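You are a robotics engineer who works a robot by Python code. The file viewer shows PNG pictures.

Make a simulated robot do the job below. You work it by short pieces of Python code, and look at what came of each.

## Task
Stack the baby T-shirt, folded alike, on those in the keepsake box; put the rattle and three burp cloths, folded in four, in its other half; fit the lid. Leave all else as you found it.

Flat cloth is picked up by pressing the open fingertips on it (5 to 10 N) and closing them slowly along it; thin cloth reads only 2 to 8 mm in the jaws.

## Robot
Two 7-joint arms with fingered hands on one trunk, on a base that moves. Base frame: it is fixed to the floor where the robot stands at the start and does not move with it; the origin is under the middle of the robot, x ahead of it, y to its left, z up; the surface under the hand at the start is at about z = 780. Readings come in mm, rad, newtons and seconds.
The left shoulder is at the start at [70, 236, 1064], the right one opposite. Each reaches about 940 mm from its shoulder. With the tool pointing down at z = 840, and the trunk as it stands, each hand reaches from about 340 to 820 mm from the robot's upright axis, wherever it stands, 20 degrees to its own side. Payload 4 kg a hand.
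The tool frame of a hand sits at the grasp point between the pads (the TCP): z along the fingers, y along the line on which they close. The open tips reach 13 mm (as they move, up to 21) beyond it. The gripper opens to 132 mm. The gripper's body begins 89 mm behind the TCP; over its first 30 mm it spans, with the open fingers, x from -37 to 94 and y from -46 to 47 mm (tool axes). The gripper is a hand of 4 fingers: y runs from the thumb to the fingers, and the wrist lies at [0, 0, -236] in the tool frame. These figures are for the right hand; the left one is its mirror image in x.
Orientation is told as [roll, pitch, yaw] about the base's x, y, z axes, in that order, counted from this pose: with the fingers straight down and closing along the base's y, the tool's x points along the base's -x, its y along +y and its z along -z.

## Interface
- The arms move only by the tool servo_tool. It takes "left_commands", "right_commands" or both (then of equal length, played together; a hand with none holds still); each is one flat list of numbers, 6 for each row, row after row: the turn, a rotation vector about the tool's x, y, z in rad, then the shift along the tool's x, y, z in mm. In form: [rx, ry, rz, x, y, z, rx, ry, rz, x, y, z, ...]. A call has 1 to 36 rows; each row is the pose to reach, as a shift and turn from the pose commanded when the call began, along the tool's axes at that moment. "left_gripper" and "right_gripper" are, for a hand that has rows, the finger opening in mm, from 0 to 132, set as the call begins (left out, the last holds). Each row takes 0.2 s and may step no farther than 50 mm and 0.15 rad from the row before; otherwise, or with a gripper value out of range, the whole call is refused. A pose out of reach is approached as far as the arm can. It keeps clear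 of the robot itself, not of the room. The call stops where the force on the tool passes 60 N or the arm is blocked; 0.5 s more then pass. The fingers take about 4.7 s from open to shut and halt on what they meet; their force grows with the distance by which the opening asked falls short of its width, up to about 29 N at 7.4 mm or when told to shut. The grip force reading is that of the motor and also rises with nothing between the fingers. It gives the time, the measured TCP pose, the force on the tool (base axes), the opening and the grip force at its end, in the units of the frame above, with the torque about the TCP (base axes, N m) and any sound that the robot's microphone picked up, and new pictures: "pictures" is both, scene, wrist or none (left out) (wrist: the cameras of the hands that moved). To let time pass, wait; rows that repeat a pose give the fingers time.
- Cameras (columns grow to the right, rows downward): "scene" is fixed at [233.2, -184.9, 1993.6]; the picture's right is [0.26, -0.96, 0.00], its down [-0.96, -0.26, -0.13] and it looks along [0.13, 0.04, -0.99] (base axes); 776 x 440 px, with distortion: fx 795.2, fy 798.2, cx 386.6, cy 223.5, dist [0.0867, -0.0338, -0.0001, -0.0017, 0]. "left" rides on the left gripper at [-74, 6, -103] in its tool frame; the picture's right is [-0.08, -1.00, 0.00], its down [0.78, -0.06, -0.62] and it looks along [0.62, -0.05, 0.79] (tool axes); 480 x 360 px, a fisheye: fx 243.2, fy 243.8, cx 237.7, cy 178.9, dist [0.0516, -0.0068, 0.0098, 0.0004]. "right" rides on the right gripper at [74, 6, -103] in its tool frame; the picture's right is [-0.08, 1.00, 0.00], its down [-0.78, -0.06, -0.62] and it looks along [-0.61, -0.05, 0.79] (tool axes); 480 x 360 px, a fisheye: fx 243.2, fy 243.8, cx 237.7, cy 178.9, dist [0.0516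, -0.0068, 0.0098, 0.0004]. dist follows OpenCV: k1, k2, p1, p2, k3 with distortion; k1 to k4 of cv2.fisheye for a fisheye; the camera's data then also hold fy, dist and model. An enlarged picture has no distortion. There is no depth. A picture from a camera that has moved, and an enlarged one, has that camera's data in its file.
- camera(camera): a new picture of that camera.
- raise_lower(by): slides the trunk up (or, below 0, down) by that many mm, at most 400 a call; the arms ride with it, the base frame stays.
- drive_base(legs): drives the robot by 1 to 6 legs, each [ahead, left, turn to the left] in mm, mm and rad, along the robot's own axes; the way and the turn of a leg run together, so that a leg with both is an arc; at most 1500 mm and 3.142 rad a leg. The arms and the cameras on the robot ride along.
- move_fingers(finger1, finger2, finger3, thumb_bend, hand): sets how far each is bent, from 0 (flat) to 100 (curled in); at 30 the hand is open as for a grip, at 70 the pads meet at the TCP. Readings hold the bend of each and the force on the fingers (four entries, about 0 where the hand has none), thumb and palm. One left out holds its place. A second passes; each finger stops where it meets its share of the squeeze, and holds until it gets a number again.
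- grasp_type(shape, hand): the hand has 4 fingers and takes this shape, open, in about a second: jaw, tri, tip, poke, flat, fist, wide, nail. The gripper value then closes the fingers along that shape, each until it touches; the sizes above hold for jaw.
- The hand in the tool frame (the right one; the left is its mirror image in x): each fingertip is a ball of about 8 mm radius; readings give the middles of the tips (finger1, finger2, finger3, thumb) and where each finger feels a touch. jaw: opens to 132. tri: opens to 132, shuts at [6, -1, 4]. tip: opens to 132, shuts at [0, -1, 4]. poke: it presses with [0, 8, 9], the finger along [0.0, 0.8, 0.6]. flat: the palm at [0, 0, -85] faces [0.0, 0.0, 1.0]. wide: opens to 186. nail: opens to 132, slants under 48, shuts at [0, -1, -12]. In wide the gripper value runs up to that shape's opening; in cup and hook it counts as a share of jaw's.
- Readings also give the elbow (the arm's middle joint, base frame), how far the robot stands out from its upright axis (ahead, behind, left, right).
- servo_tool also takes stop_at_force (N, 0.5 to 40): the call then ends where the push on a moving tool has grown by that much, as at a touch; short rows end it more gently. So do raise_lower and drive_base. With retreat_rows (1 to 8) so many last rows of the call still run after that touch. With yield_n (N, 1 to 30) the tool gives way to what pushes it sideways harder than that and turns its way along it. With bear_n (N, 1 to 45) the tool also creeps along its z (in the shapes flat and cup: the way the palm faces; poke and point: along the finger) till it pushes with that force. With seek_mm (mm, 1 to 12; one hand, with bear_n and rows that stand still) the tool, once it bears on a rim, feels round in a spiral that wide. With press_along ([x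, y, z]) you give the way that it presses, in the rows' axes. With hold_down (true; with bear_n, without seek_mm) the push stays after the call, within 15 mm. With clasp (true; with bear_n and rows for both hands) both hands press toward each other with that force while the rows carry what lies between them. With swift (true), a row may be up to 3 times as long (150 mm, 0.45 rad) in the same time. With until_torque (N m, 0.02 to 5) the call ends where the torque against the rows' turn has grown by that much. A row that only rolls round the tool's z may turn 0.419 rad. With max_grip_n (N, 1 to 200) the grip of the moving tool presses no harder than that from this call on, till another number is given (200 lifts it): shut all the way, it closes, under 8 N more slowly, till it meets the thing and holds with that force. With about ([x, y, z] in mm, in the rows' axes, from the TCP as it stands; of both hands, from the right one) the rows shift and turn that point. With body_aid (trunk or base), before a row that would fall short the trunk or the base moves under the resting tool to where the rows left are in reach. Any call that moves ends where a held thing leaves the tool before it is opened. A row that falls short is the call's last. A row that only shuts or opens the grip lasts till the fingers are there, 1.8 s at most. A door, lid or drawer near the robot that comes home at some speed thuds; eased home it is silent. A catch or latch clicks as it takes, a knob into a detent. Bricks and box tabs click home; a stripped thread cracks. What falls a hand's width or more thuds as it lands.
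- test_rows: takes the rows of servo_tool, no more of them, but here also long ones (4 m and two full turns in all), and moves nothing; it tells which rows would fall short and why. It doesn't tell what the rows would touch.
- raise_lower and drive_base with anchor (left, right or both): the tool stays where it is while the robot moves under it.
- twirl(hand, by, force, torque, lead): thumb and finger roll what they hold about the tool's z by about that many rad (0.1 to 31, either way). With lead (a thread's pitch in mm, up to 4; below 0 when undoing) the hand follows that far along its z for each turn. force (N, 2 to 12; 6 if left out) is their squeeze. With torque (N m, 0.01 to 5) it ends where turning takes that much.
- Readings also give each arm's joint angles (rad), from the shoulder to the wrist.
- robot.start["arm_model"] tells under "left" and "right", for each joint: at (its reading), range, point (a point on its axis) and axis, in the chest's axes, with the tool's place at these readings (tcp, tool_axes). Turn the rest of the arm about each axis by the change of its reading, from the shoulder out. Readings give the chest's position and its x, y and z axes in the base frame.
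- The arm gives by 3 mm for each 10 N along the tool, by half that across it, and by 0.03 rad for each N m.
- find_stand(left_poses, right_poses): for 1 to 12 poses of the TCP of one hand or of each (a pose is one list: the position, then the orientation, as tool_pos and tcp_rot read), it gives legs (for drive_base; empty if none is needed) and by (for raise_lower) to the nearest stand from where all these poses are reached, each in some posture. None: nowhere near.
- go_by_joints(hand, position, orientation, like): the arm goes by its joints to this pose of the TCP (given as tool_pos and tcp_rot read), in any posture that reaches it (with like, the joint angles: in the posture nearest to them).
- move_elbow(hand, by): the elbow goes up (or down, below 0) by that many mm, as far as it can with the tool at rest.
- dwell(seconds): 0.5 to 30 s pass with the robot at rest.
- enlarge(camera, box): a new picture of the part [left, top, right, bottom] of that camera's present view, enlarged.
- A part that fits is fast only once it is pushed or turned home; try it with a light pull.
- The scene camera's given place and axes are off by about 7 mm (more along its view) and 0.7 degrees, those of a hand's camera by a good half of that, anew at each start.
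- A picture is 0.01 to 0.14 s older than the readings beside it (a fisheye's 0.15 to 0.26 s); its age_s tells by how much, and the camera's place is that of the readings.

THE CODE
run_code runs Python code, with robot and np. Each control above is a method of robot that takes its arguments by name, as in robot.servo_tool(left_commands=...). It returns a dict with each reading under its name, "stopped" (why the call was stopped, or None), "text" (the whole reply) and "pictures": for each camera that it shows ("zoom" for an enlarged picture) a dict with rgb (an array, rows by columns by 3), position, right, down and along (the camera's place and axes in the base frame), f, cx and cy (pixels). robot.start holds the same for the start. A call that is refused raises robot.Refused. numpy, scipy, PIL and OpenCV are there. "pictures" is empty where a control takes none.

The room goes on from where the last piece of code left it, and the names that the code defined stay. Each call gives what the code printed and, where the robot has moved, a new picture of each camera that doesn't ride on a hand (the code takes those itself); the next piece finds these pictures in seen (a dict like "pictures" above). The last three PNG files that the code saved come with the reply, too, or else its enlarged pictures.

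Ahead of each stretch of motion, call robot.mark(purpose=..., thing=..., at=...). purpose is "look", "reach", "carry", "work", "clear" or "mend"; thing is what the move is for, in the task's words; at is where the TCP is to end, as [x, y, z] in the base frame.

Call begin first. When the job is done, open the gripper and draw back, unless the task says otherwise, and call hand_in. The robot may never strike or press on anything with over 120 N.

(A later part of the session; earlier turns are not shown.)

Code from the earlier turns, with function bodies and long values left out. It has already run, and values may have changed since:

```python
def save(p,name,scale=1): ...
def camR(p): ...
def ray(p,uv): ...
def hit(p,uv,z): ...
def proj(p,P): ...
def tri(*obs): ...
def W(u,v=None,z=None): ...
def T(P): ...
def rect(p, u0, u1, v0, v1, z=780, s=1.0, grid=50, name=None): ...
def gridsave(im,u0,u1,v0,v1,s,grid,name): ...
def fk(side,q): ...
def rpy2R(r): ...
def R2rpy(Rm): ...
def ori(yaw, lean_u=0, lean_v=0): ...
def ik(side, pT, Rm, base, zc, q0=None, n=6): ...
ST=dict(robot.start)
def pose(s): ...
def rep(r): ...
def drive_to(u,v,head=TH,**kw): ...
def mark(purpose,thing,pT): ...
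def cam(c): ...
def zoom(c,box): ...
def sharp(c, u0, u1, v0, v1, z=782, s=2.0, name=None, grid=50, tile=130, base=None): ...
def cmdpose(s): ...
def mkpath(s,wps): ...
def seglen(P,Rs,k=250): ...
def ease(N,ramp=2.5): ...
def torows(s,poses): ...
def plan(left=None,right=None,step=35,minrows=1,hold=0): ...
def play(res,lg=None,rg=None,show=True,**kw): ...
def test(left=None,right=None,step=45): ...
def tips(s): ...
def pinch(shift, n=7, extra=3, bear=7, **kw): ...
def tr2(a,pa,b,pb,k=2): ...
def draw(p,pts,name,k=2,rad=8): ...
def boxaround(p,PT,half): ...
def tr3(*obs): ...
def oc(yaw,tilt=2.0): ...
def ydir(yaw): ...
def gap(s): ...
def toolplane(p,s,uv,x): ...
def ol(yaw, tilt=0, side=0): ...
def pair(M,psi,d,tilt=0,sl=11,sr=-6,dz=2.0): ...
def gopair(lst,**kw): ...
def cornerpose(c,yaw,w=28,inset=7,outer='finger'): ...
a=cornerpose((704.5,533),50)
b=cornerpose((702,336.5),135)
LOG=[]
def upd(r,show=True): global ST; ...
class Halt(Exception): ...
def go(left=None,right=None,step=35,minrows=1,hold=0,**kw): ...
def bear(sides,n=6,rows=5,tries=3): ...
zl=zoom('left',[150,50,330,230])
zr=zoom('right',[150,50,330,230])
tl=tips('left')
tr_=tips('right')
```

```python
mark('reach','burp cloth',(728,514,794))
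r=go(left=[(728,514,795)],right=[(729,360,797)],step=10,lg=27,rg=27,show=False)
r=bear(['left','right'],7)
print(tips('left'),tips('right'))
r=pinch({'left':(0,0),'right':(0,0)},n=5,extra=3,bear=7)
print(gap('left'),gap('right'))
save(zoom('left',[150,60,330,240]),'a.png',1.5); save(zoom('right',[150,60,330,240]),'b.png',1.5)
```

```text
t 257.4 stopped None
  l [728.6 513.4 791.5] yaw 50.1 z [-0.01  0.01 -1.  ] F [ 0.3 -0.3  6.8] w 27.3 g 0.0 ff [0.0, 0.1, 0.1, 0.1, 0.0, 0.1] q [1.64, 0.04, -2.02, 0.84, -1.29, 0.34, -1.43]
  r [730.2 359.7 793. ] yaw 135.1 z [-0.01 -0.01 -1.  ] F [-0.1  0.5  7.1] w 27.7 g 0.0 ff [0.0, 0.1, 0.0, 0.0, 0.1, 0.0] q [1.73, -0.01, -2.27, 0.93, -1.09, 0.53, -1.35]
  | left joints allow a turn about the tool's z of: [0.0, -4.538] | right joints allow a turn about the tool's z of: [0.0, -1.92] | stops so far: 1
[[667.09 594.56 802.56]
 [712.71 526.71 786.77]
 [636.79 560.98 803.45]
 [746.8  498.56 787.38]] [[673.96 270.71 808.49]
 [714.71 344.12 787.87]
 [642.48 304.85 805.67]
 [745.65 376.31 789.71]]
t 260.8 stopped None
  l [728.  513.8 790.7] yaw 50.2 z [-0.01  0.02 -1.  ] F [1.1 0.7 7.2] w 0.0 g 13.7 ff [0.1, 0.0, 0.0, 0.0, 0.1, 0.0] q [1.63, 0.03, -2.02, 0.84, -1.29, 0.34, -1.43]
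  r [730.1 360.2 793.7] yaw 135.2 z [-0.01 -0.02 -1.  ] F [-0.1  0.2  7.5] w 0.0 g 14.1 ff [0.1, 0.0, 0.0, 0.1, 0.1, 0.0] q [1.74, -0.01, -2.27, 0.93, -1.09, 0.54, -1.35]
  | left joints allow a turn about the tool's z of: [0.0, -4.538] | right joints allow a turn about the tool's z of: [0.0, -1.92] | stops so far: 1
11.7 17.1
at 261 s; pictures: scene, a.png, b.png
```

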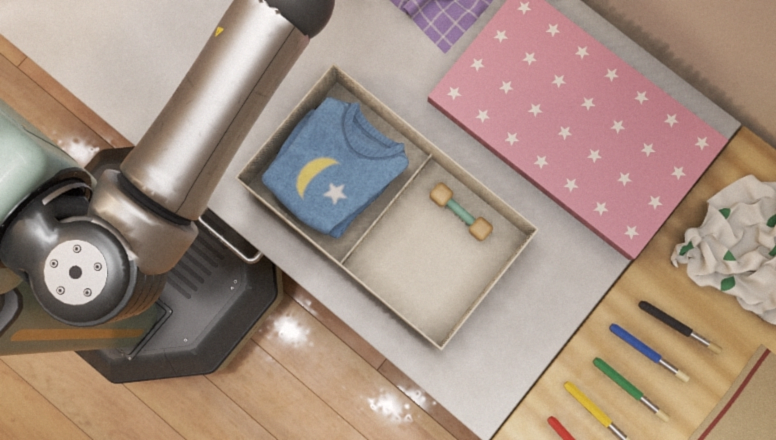

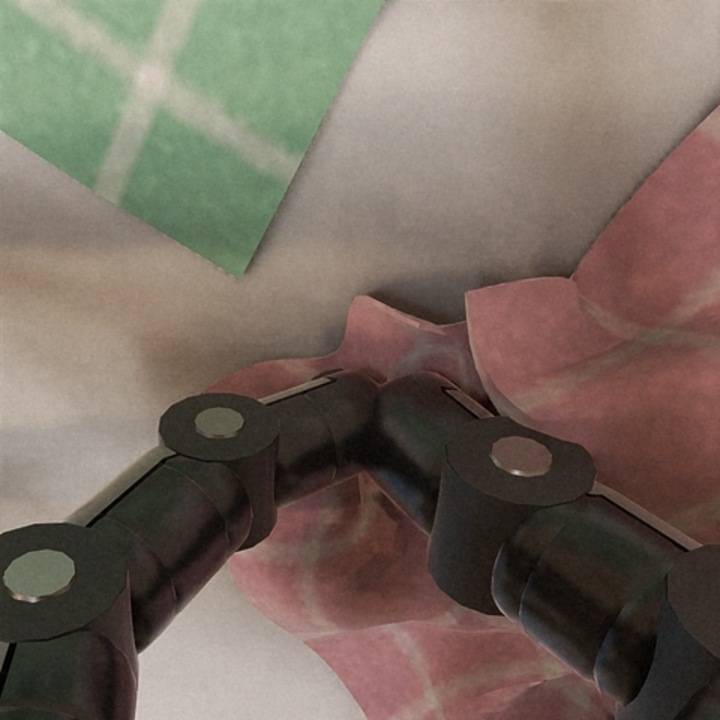

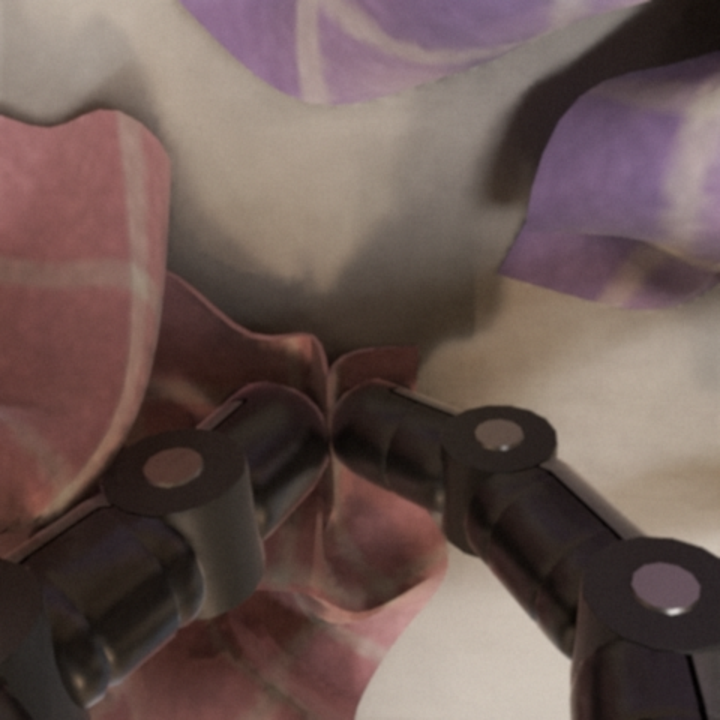

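```python
import inspect
L=cam('left'); Rr=cam('right'); S=cam('scene')
save(L,'l.png',2); save(Rr,'r.png',2); save(S,'s.png',1.5)
print(tips('left'),tips('right'),gap('left'),gap('right'))
print({k:v for k,v in ST.items() if 'force' in k or 'grip' in k or 'open' in k})
```

```text
[[681.51 582.47 789.56]
 [724.59 516.64 786.09]
 [652.28 546.82 788.47]
 [733.77 509.49 787.65]] [[692.21 289.37 790.98]
 [725.11 355.   787.74]
 [654.46 317.35 793.63]
 [736.68 367.52 789.3 ]] 11.7 17.1
{'left_contact_force': [1.3, 0.2, 7.2], 'left_gripper_width': 0.0, 'left_grasp_force': 13.7, 'left_finger forces': [0.1, 0.0, 0.0, 0.0, 0.1, 0.0], 'right_contact_force': [0.0, 0.2, 7.5], 'right_gripper_width': 0.0, 'right_grasp_force': 14.1, 'right_finger forces': [0.1, 0.0, 0.0, 0.1, 0.1, 0.0], 'left_mean force': [0.36, 0.04, 6.33], 'right_mean force': [0.18, 0.21, 6.74]}
at 264 s; pictures: l.png, r.png, s.png
```

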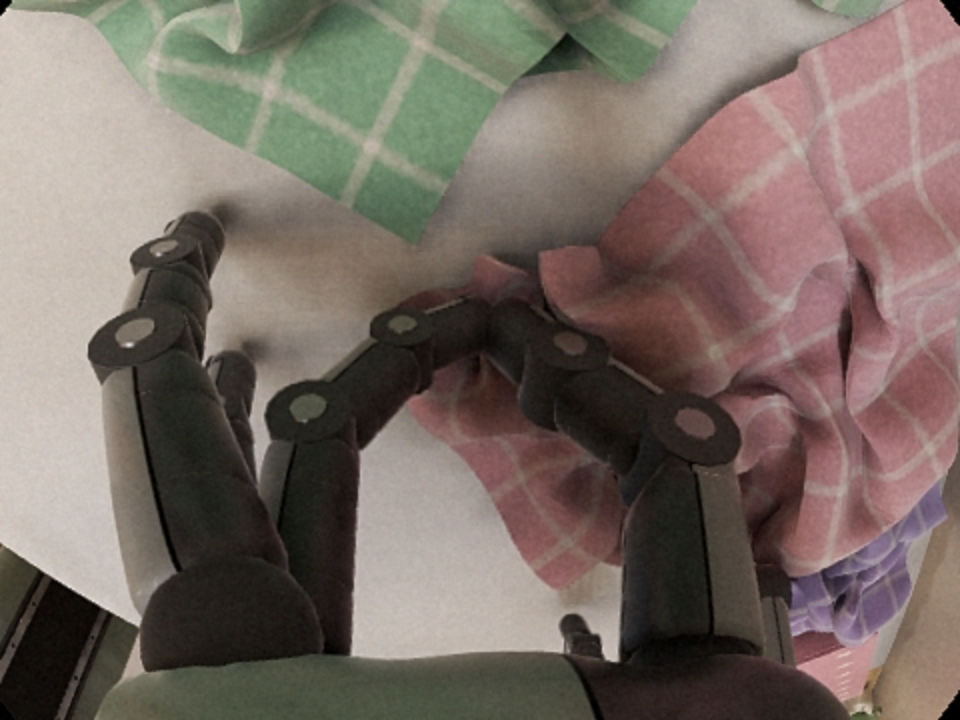

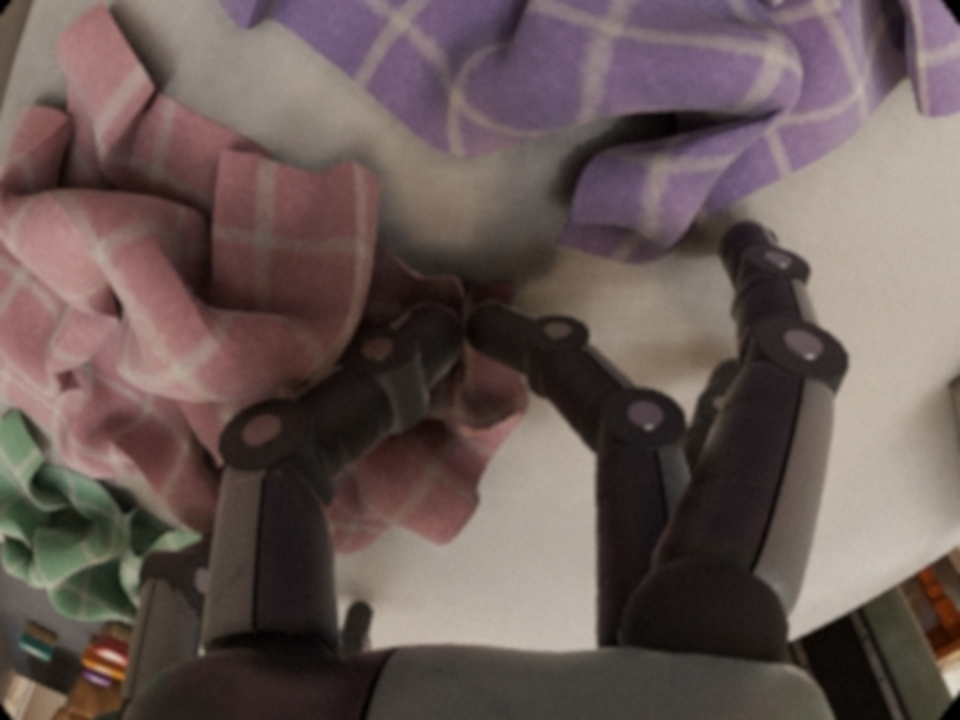

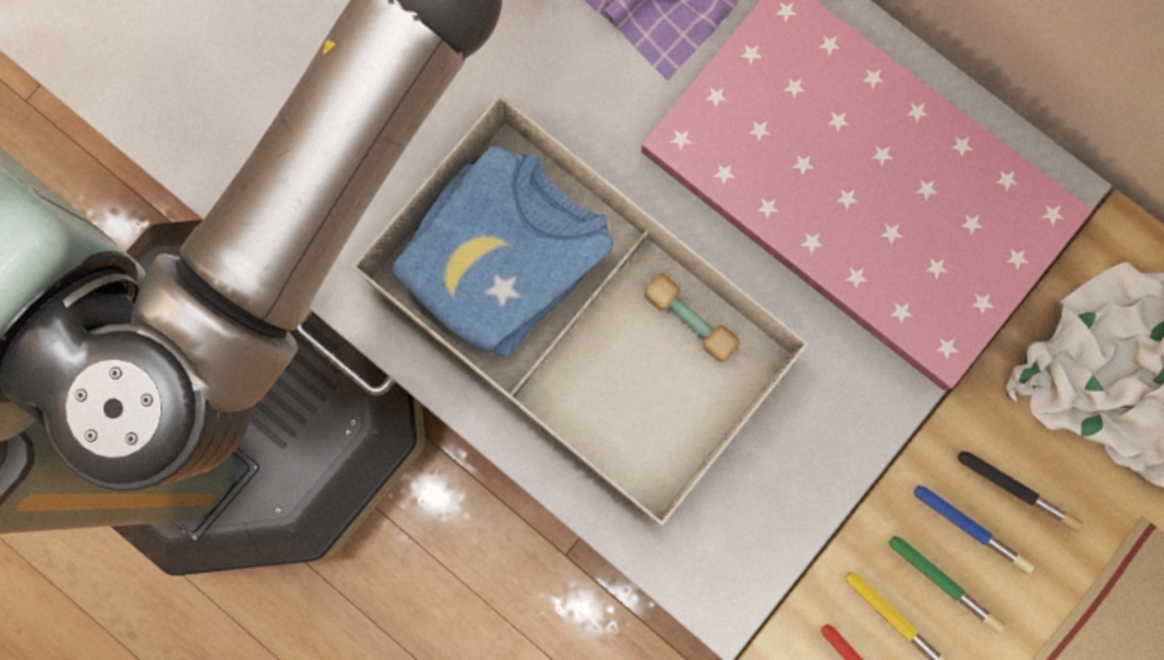

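```python
a=zoom('left',[180,100,320,205]); b=zoom('right',[165,110,305,215])
save(a,'l.png',2); save(b,'r.png',2)
print(a['rgb'].shape)
```

```text
(480, 480, 3)
at 264 s; pictures: l.png, r.png
```

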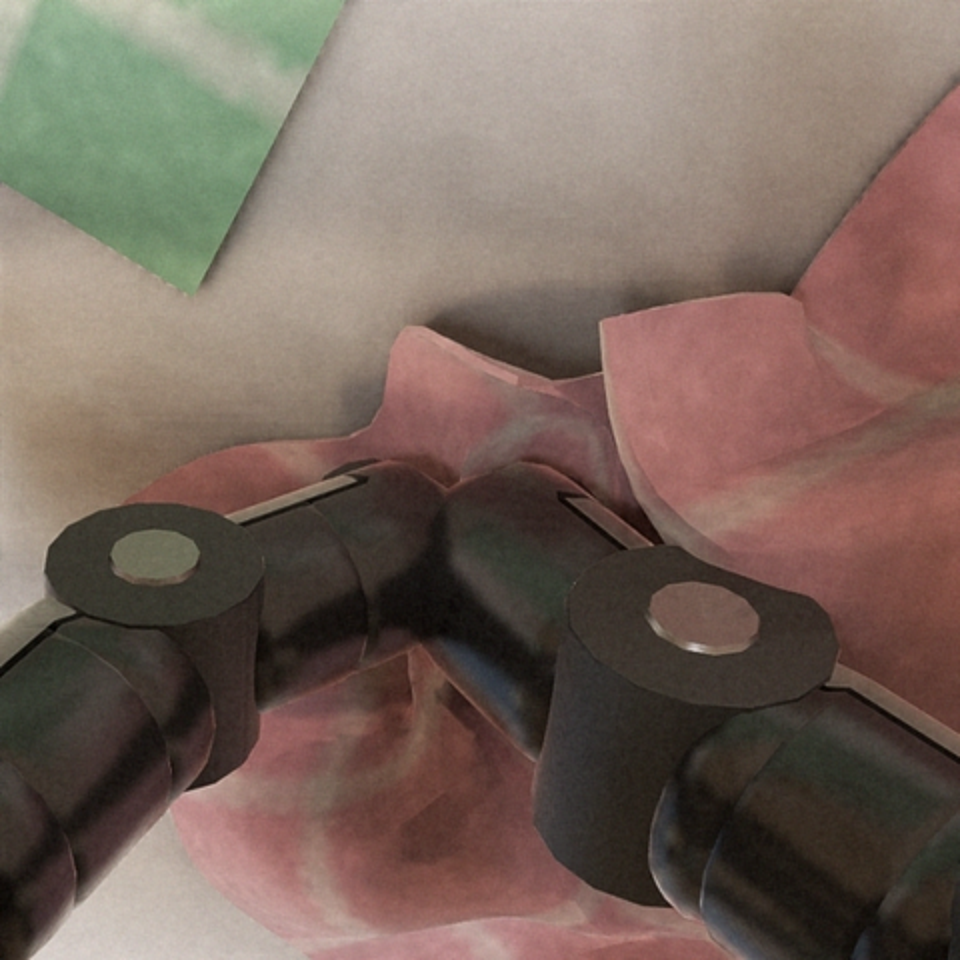

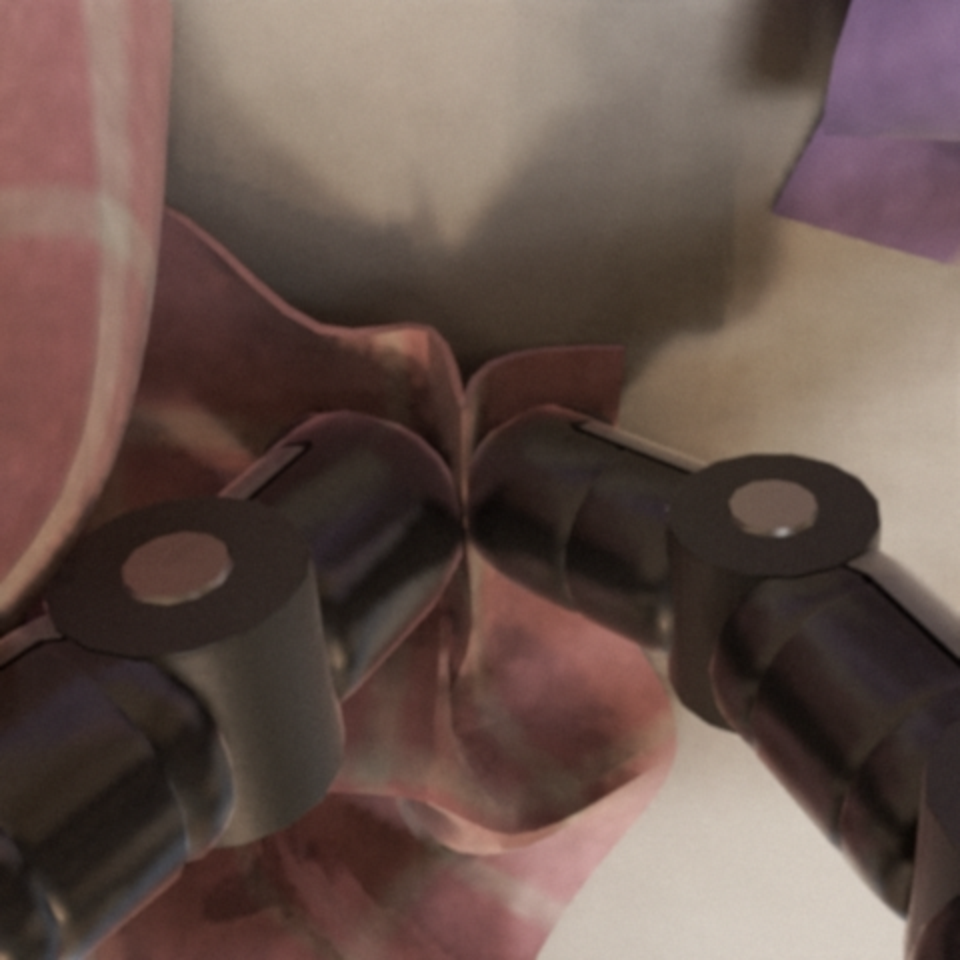

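```python
p,Rm=pose('left'); pt=T(p)
mark('mend','burp cloth (pink)',pt+[0,0,36])
go(left=[tuple(pt+[0,0,36])],step=14)
print(gap('left'))
L=cam('left'); save(L,'l.png',2)
a=zoom('left',[180,90,340,230]); save(a,'z.png',2)
```

```text
t 265.5 stopped None
  l [727.8 514.5 825.8] yaw 50.2 z [-0.02  0.02 -1.  ] F [ 0.3  0.  -0.6] w 0.0 g 3.5 ff [0.0, 0.0, 0.0, 0.1, 0.1, 0.1] q [1.72, 0.04, -2.07, 0.9, -1.29, 0.42, -1.39]
  r [730.3 360.4 793.7] yaw 135.2 z [-0.01 -0.02 -1.  ] F [-0.4  0.1  7.7] w 0.0 g 13.7 ff [0.0, 0.0, 0.0, 0.1, 0.0, 0.1] q [1.74, -0.01, -2.27, 0.93, -1.09, 0.54, -1.35]
  | left joints allow a turn about the tool's z of: [1.92, -4.538] | stops so far: 1
11.9
at 265 s; pictures: scene, l.png, z.png
```

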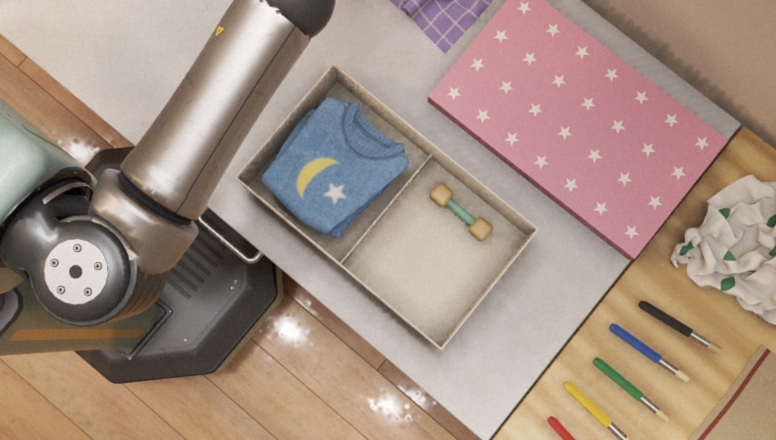

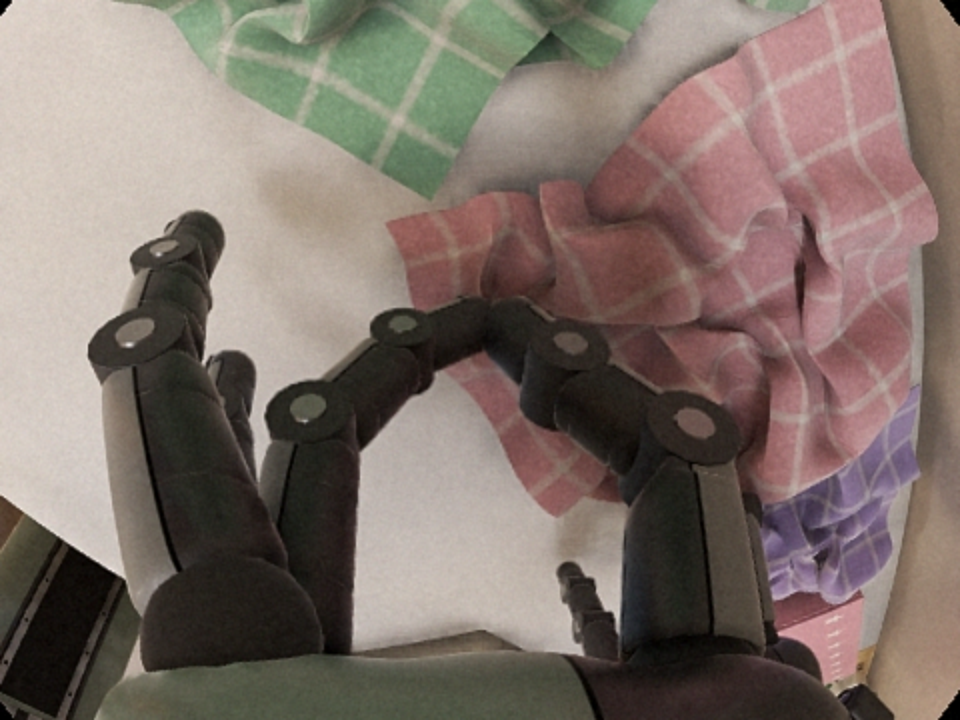

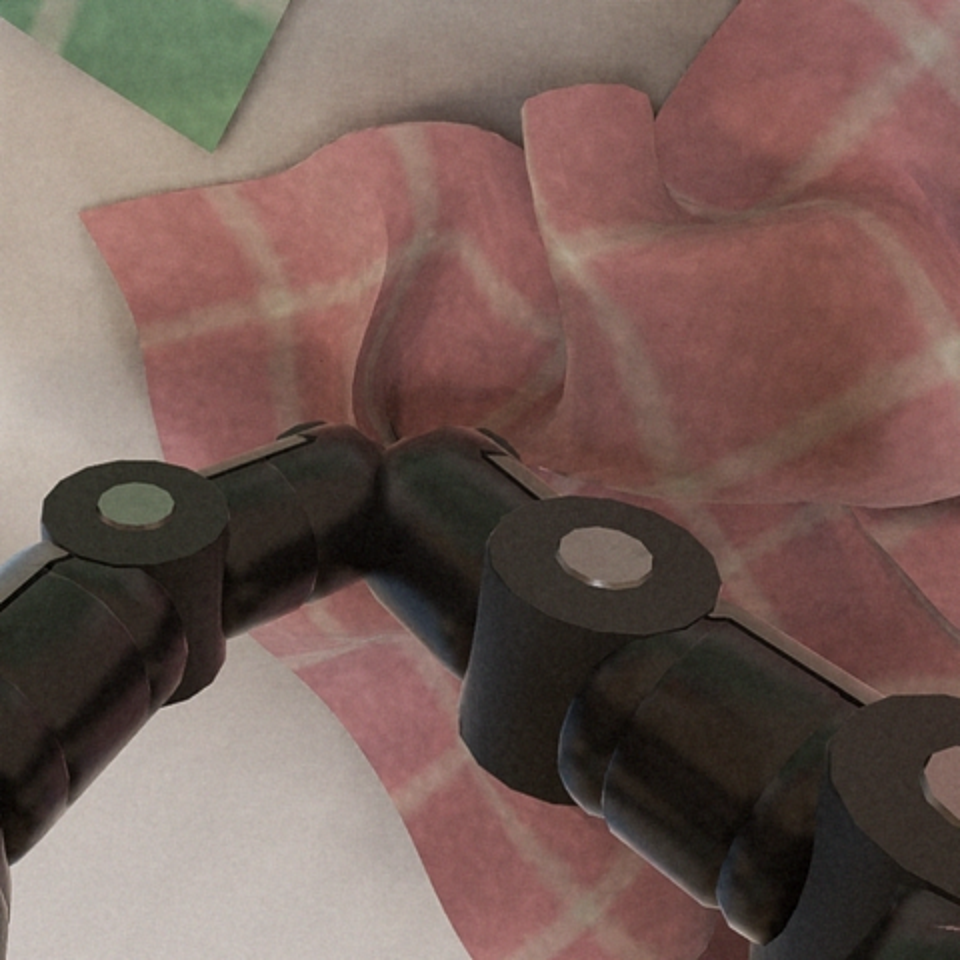

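```python
m=sharp('left',660,820,440,600,z=783,s=5,name='z.png',grid=20)
print(T(hit(a,np.array([[40,107],[107,74]]),783)))
```

```text
[[710.87 543.56 783.  ]
 [728.22 540.74 783.  ]]
at 265 s; pictures: z.png
```

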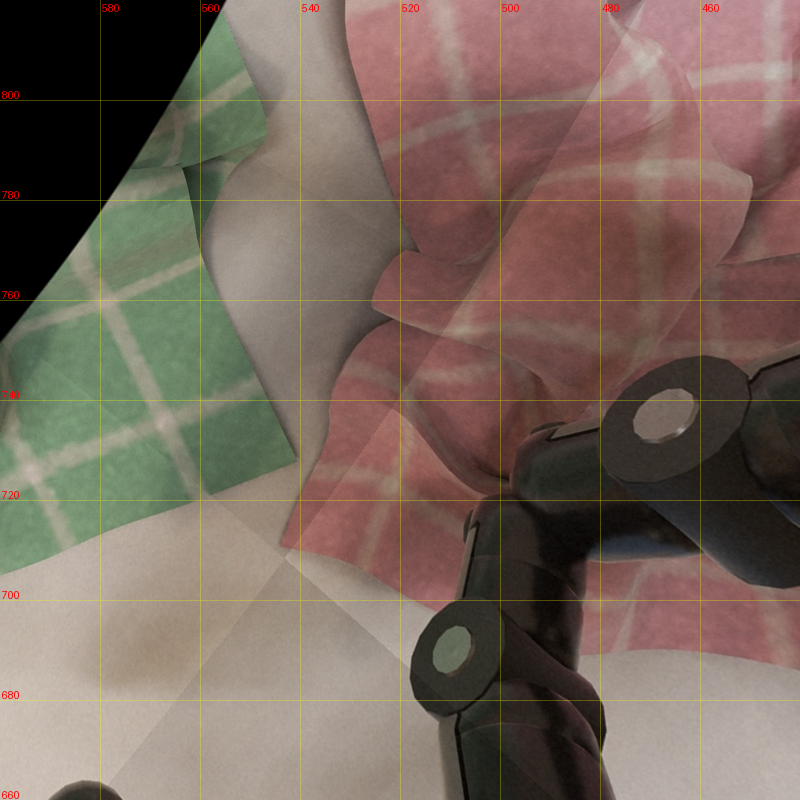

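```python
c=np.array([724.8,511.5])
mark('mend','burp cloth (pink)',(c[0],c[1],792))
go(left=[((c[0],c[1],812),oc(22,3)),((c[0],c[1],796),oc(22,3))],lg=31,step=8,minrows=8)
bear(['left'],7)
print(tips('left'))
a=zoom('left',[150,100,330,220]); save(a,'z.png',2)
```

```text
t 269.6 stopped None
  l [725.3 511.  795.4] yaw 22.0 z [-0.03  0.05 -1.  ] F [-0.1  0.5  0.4] w 30.1 g 0.1 ff [0.0, 0.0, 0.0, 0.0, 0.0, 0.1] q [1.59, 0.0, -1.91, 0.74, -1.4, 0.24, -2.0]
  r [730.3 360.4 793.7] yaw 135.2 z [-0.01 -0.02 -1.  ] F [-0.6  0.2  7.3] w 0.0 g 13.9 ff [0.0, 0.0, 0.0, 0.0, 0.0, 0.0] q [1.73, -0.01, -2.27, 0.93, -1.09, 0.54, -1.35]
  | left joints allow a turn about the tool's z of: [0.0, -5.061] | stops so far: 1
t 271.1 stopped None
  l [725.5 510.4 792. ] yaw 22.0 z [-0.02  0.04 -1.  ] F [ 0.  -0.5  7.7] w 30.1 g 0.1 ff [0.1, 0.0, 0.0, 0.0, 0.1, 0.0] q [1.58, 0.01, -1.91, 0.75, -1.39, 0.24, -2.0]
  r [730.1 360.3 793.7] yaw 135.2 z [-0.01 -0.02 -1.  ] F [0.6 0.7 6.7] w 0.0 g 14.2 ff [0.1, 0.1, 0.0, 0.0, 0.0, 0.0] q [1.73, -0.01, -2.27, 0.92, -1.09, 0.54, -1.35]
  | left joints allow a turn about the tool's z of: [0.0, -5.061] | stops so far: 1
[[710.44 610.96 806.24]
 [716.17 533.22 787.08]
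 [666.59 597.25 808.64]
 [735.05 488.9  787.56]]
at 271 s; pictures: scene, z.png
```

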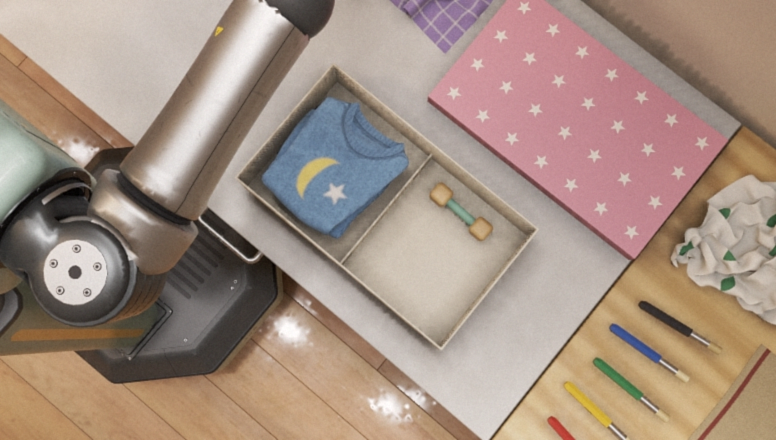

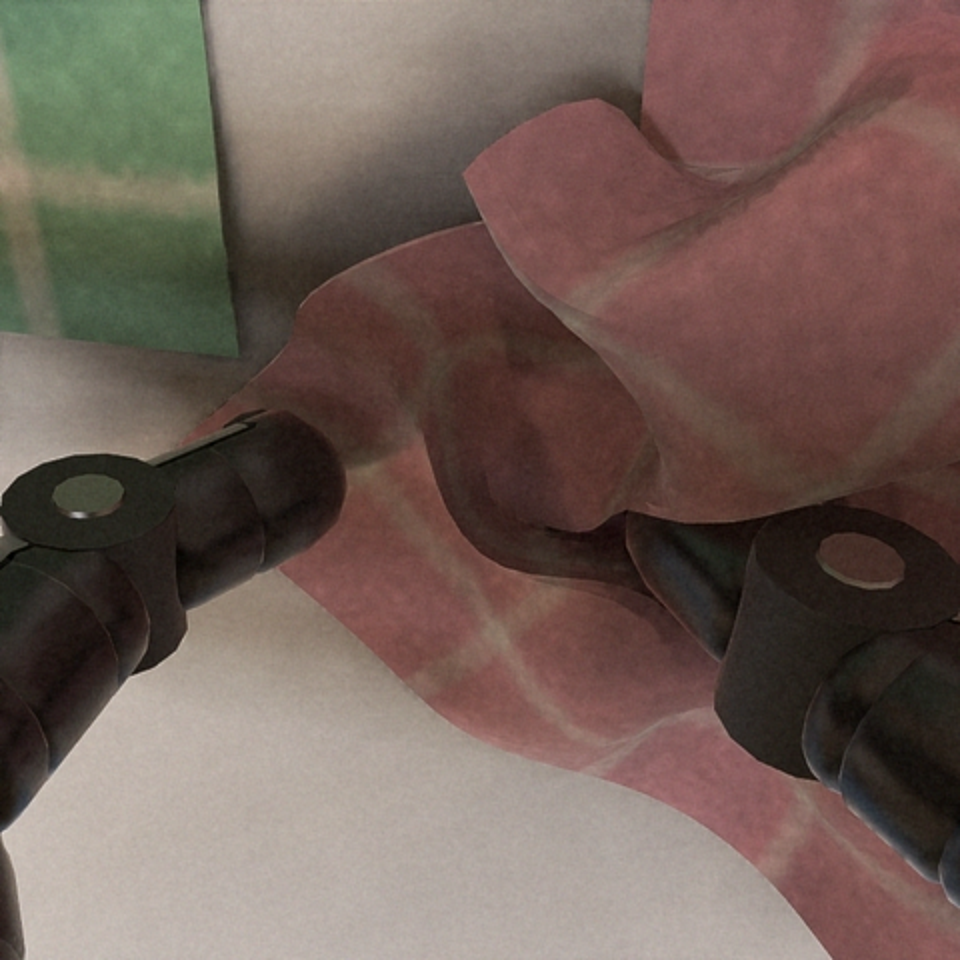

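```python
pinch({'left':(0,0)},n=7,extra=3,bear=7)
print(gap('left'),gap('right')); print(tips('left'))
a=zoom('left',[150,100,330,220]); save(a,'z.png',2)
```

```text
t 274.8 stopped None
  l [725.7 511.  791.7] yaw 22.0 z [-0.02  0.05 -1.  ] F [-0.   0.1  7.2] w 0.0 g 14.4 ff [0.0, 0.1, 0.0, 0.1, 0.0, 0.0] q [1.58, 0.0, -1.91, 0.74, -1.39, 0.24, -2.0]
  r [730.2 360.3 793.7] yaw 135.2 z [-0.01 -0.02 -1.  ] F [0.4 0.6 7. ] w 0.0 g 14.5 ff [0.0, 0.0, 0.0, 0.1, 0.0, 0.0] q [1.73, -0.01, -2.27, 0.92, -1.09, 0.54, -1.35]
  | left joints allow a turn about the tool's z of: [0.0, -5.061] | stops so far: 1
16.5 17.1
[[718.69 591.62 791.08]
 [723.82 515.87 786.56]
 [671.03 583.11 796.13]
 [730.54 500.87 788.53]]
at 275 s; pictures: scene, z.png
```

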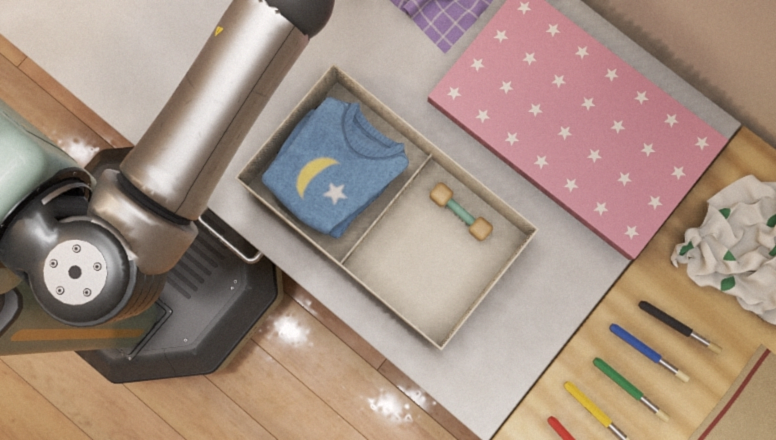

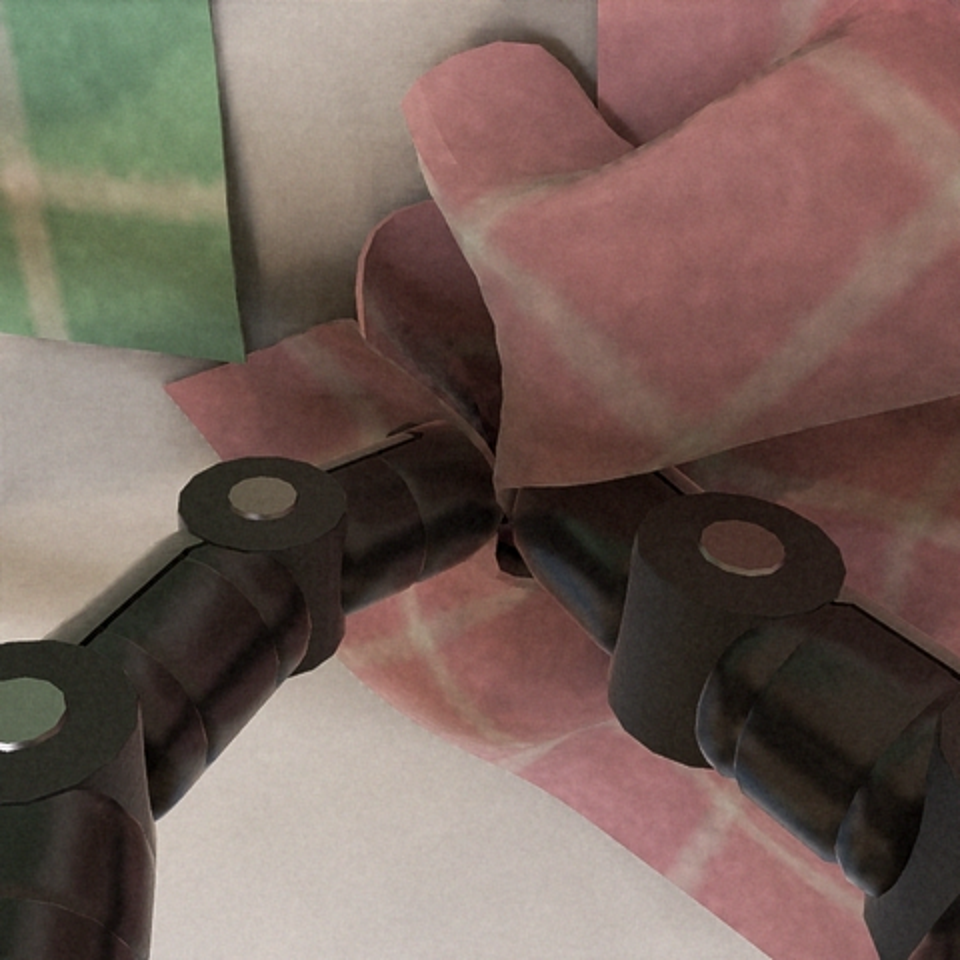

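```python
vm=437
test(left=[((700,525,850),oc(35,2)),((600,532,960),oc(45,0)),((470,532,1070),oc(45,0))],right=[((702,349,852),oc(135,2)),((600,342,962),oc(135,0)),((470,342,1072),oc(135,0))])
mark('work','burp cloth (pink)',(620,vm,940))
go(left=[((720,514,820),oc(26,2)),((680,524,880),oc(38,1)),((620,529,940),oc(45,0))],right=[((724,358,822),oc(135,2)),((680,350,882),oc(135,1)),((620,345,942),oc(135,0))],step=22)
print(gap('left'),gap('right'))
L=cam('left'); Rr=cam('right'); save(L,'l.png',2); save(Rr,'r.png',2)
```

```text
every row is in reach
left fingertips at the last pose, as now bent (base frame): [[639.0, 377.0, 1065.0], [643.0, 302.0, 1063.0], [593.0, 370.0, 1069.0], [650.0, 285.0, 1066.0]]
right fingertips at the last pose, as now bent (base frame): [[505.0, 73.0, 1068.0], [563.0, 119.0, 1065.0], [483.0, 114.0, 1070.0], [579.0, 125.0, 1067.0]]
t 278.0 stopped None
  l [619.1 529.4 939.3] yaw 44.7 z [-0.  0. -1.] F [-0.1  0.2 -0.5] w 0.0 g 13.9 ff [0.1, 0.0, 0.0, 0.0, 0.0, 0.0] q [2.1, 0.32, -2.06, 1.66, -1.22, 0.47, -1.07]
  r [619.7 345.  940.3] yaw 134.9 z [-0.01 -0.01 -1.  ] F [-0.1  0.2 -0.3] w 0.0 g 14.2 ff [0.1, 0.0, 0.1, 0.1, 0.0, 0.0] q [2.07, 0.31, -2.02, 1.63, -1.27, 0.45, -1.07]
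  | left joints allow a turn about the tool's z of: [2.094, -4.014] | right joints allow a turn about the tool's z of: [4.014, -2.094] | stops so far: 1
16.6 17.1
at 278 s; pictures: scene, l.png, r.png
```

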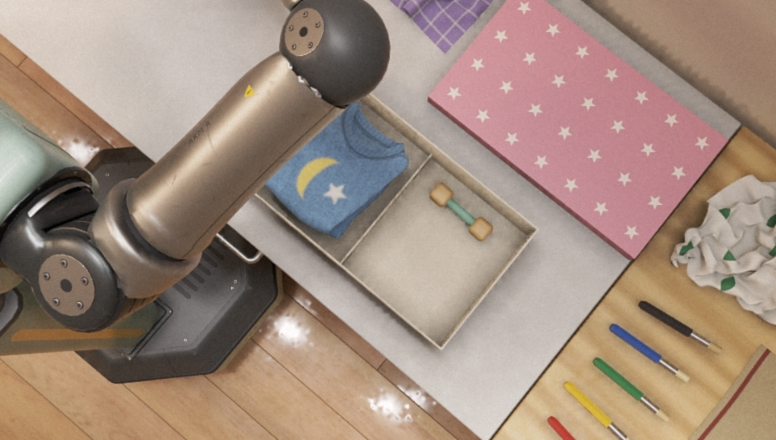

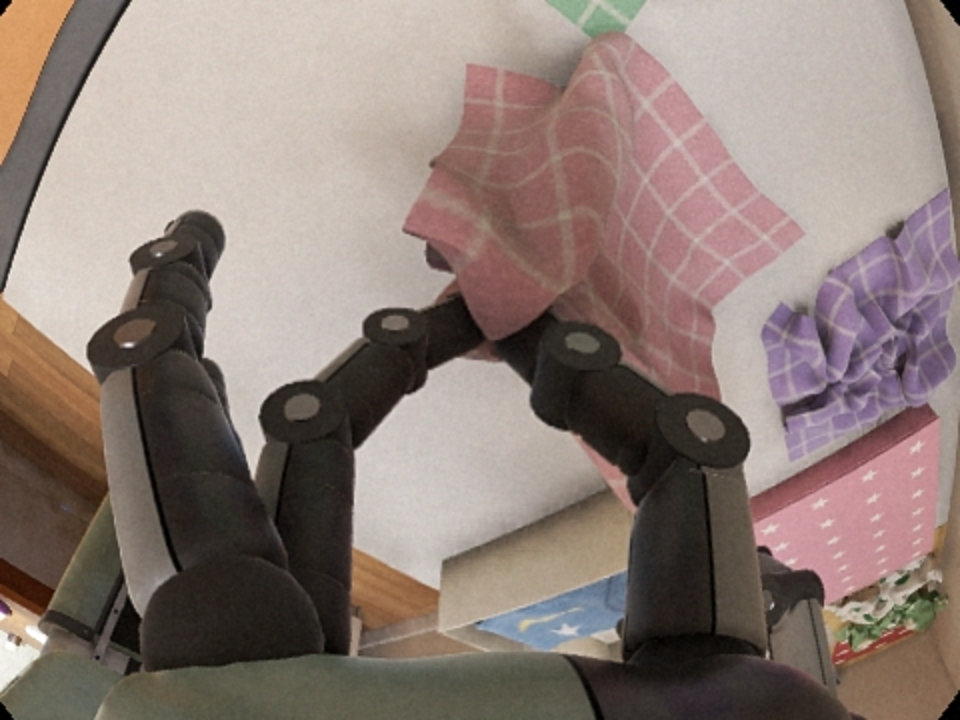

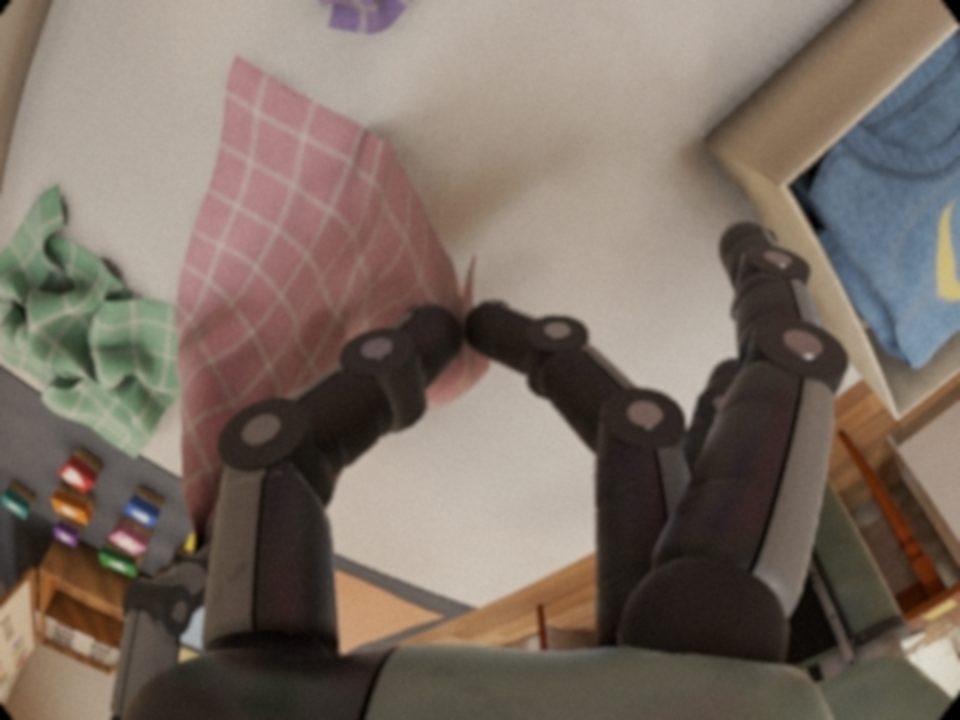

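```python
a=zoom('left',[170,10,410,250]); save(a,'l.png',2)
b=zoom('right',[60,20,300,290]); save(b,'r.png',2)
c=zoom('left',[190,100,290,200]); save(c,'z.png',2)
```

```text
at 283 s; pictures: l.png, r.png, z.png
```

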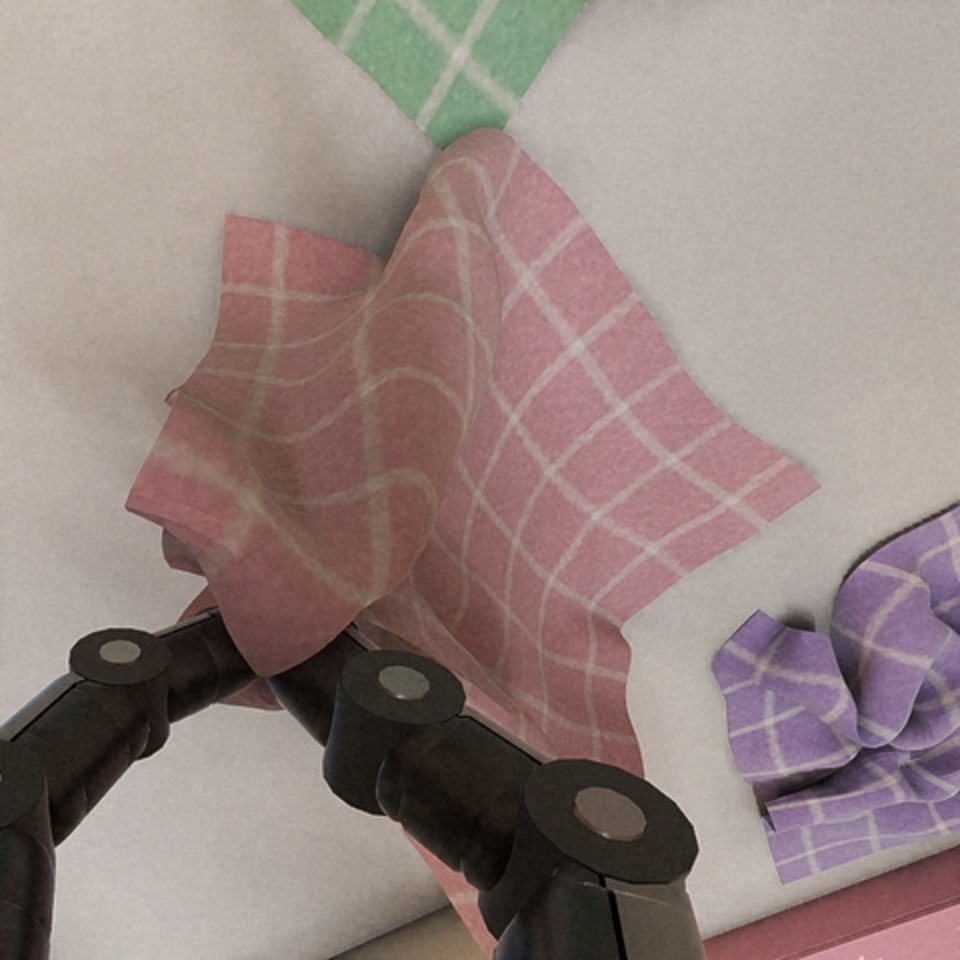

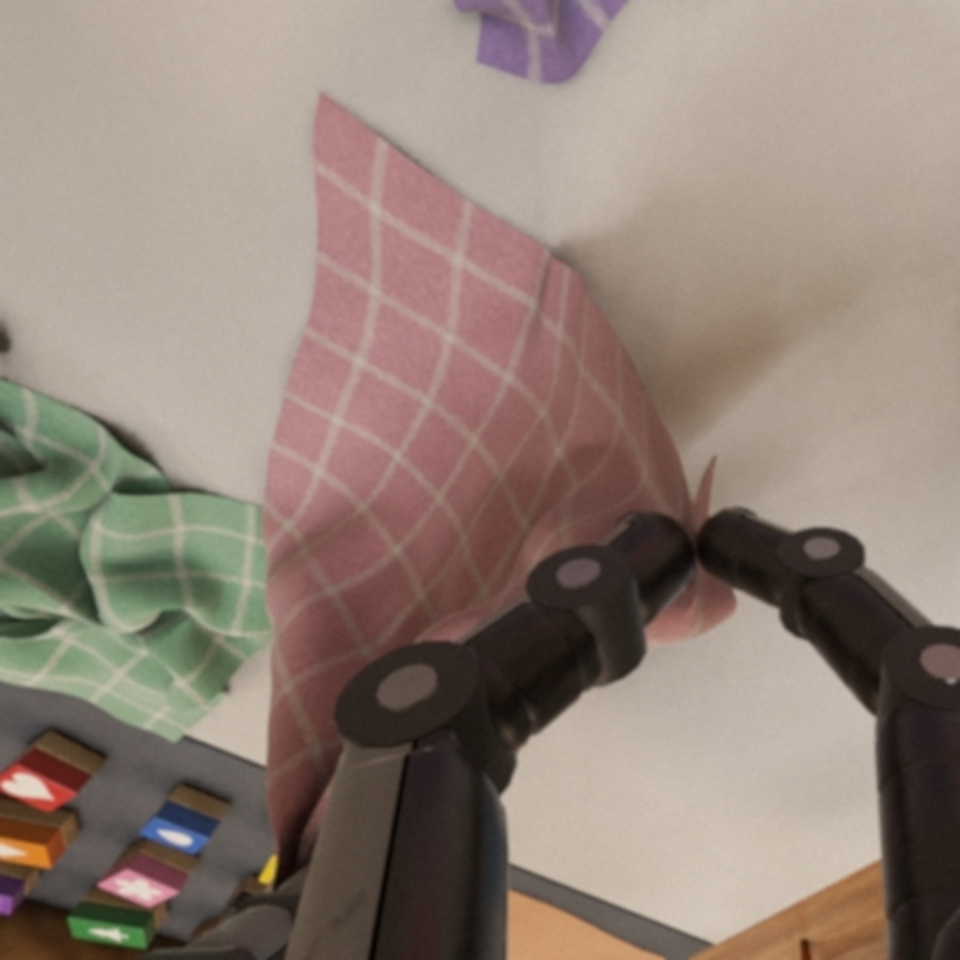

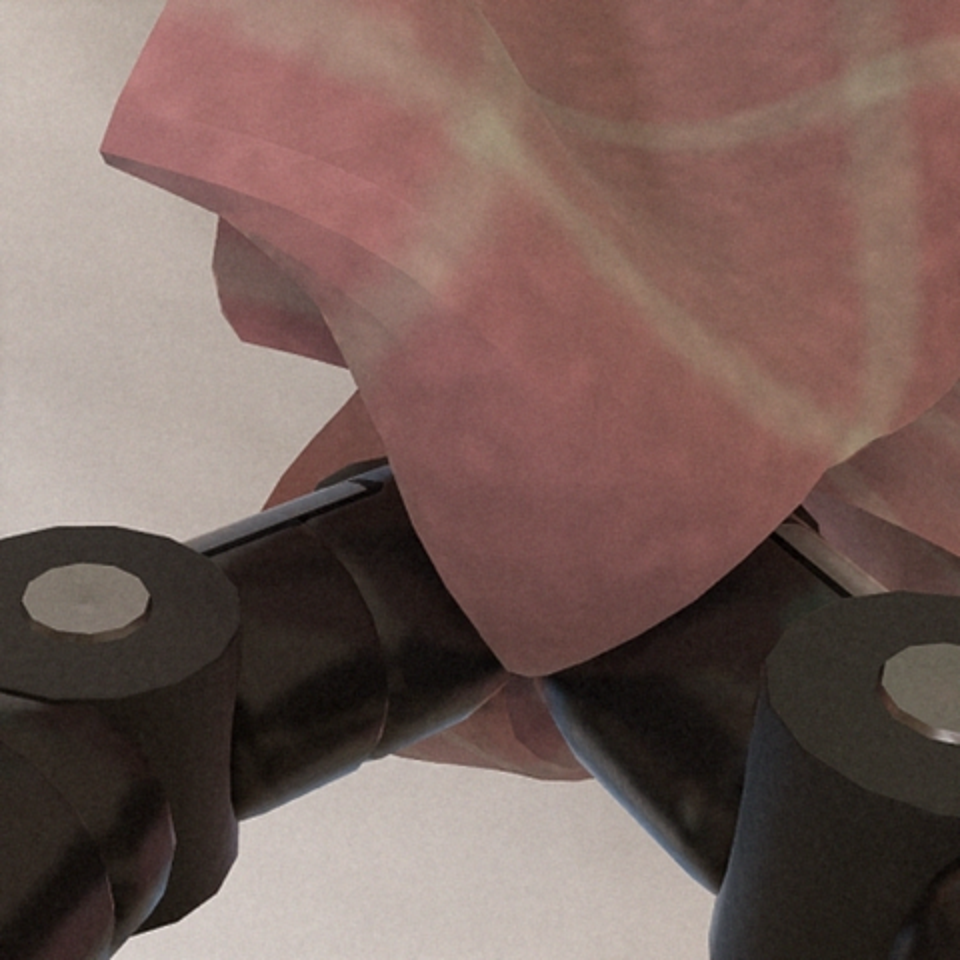

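```python
mark('work','burp cloth (pink)',(420,460,812))
go(left=[((560,541,925),oc(55,3)),((490,552,870),oc(65,8)),((428,554,838),oc(70,14))],
   right=[((545,353,935),oc(127,3)),((468,364,872),oc(119,8)),((402,366,832),oc(115,14))],step=20,hold=2)
print(gap('left'),gap('right'))
L=cam('left'); Rr=cam('right'); save(L,'l.png',2); save(Rr,'r.png',2)
```

```text
t 286.5 stopped None
  l [428.  553.5 837.7] yaw 70.0 z [-0.22  0.08 -0.97] F [ 0.1  0.1 -0.2] w 0.0 g 14.3 ff [0.1, 0.1, 0.1, 0.0, 0.0, 0.1] q [1.93, 0.42, -2.06, 2.15, -1.18, 0.33, -0.26]
  r [401.3 366.8 832.3] yaw 115.2 z [-0.22 -0.1  -0.97] F [-0.2  0.1  0.3] w 0.0 g 14.1 ff [0.0, 0.1, 0.0, 0.1, 0.0, 0.0] q [1.86, 0.27, -1.96, 2.14, -1.2, 0.31, -0.18]
  | left joints allow a turn about the tool's z of: [2.793, -3.316] | right joints allow a turn about the tool's z of: [3.142, -2.967] | stops so far: 1
16.6 17.1
at 287 s; pictures: scene, l.png, r.png
```

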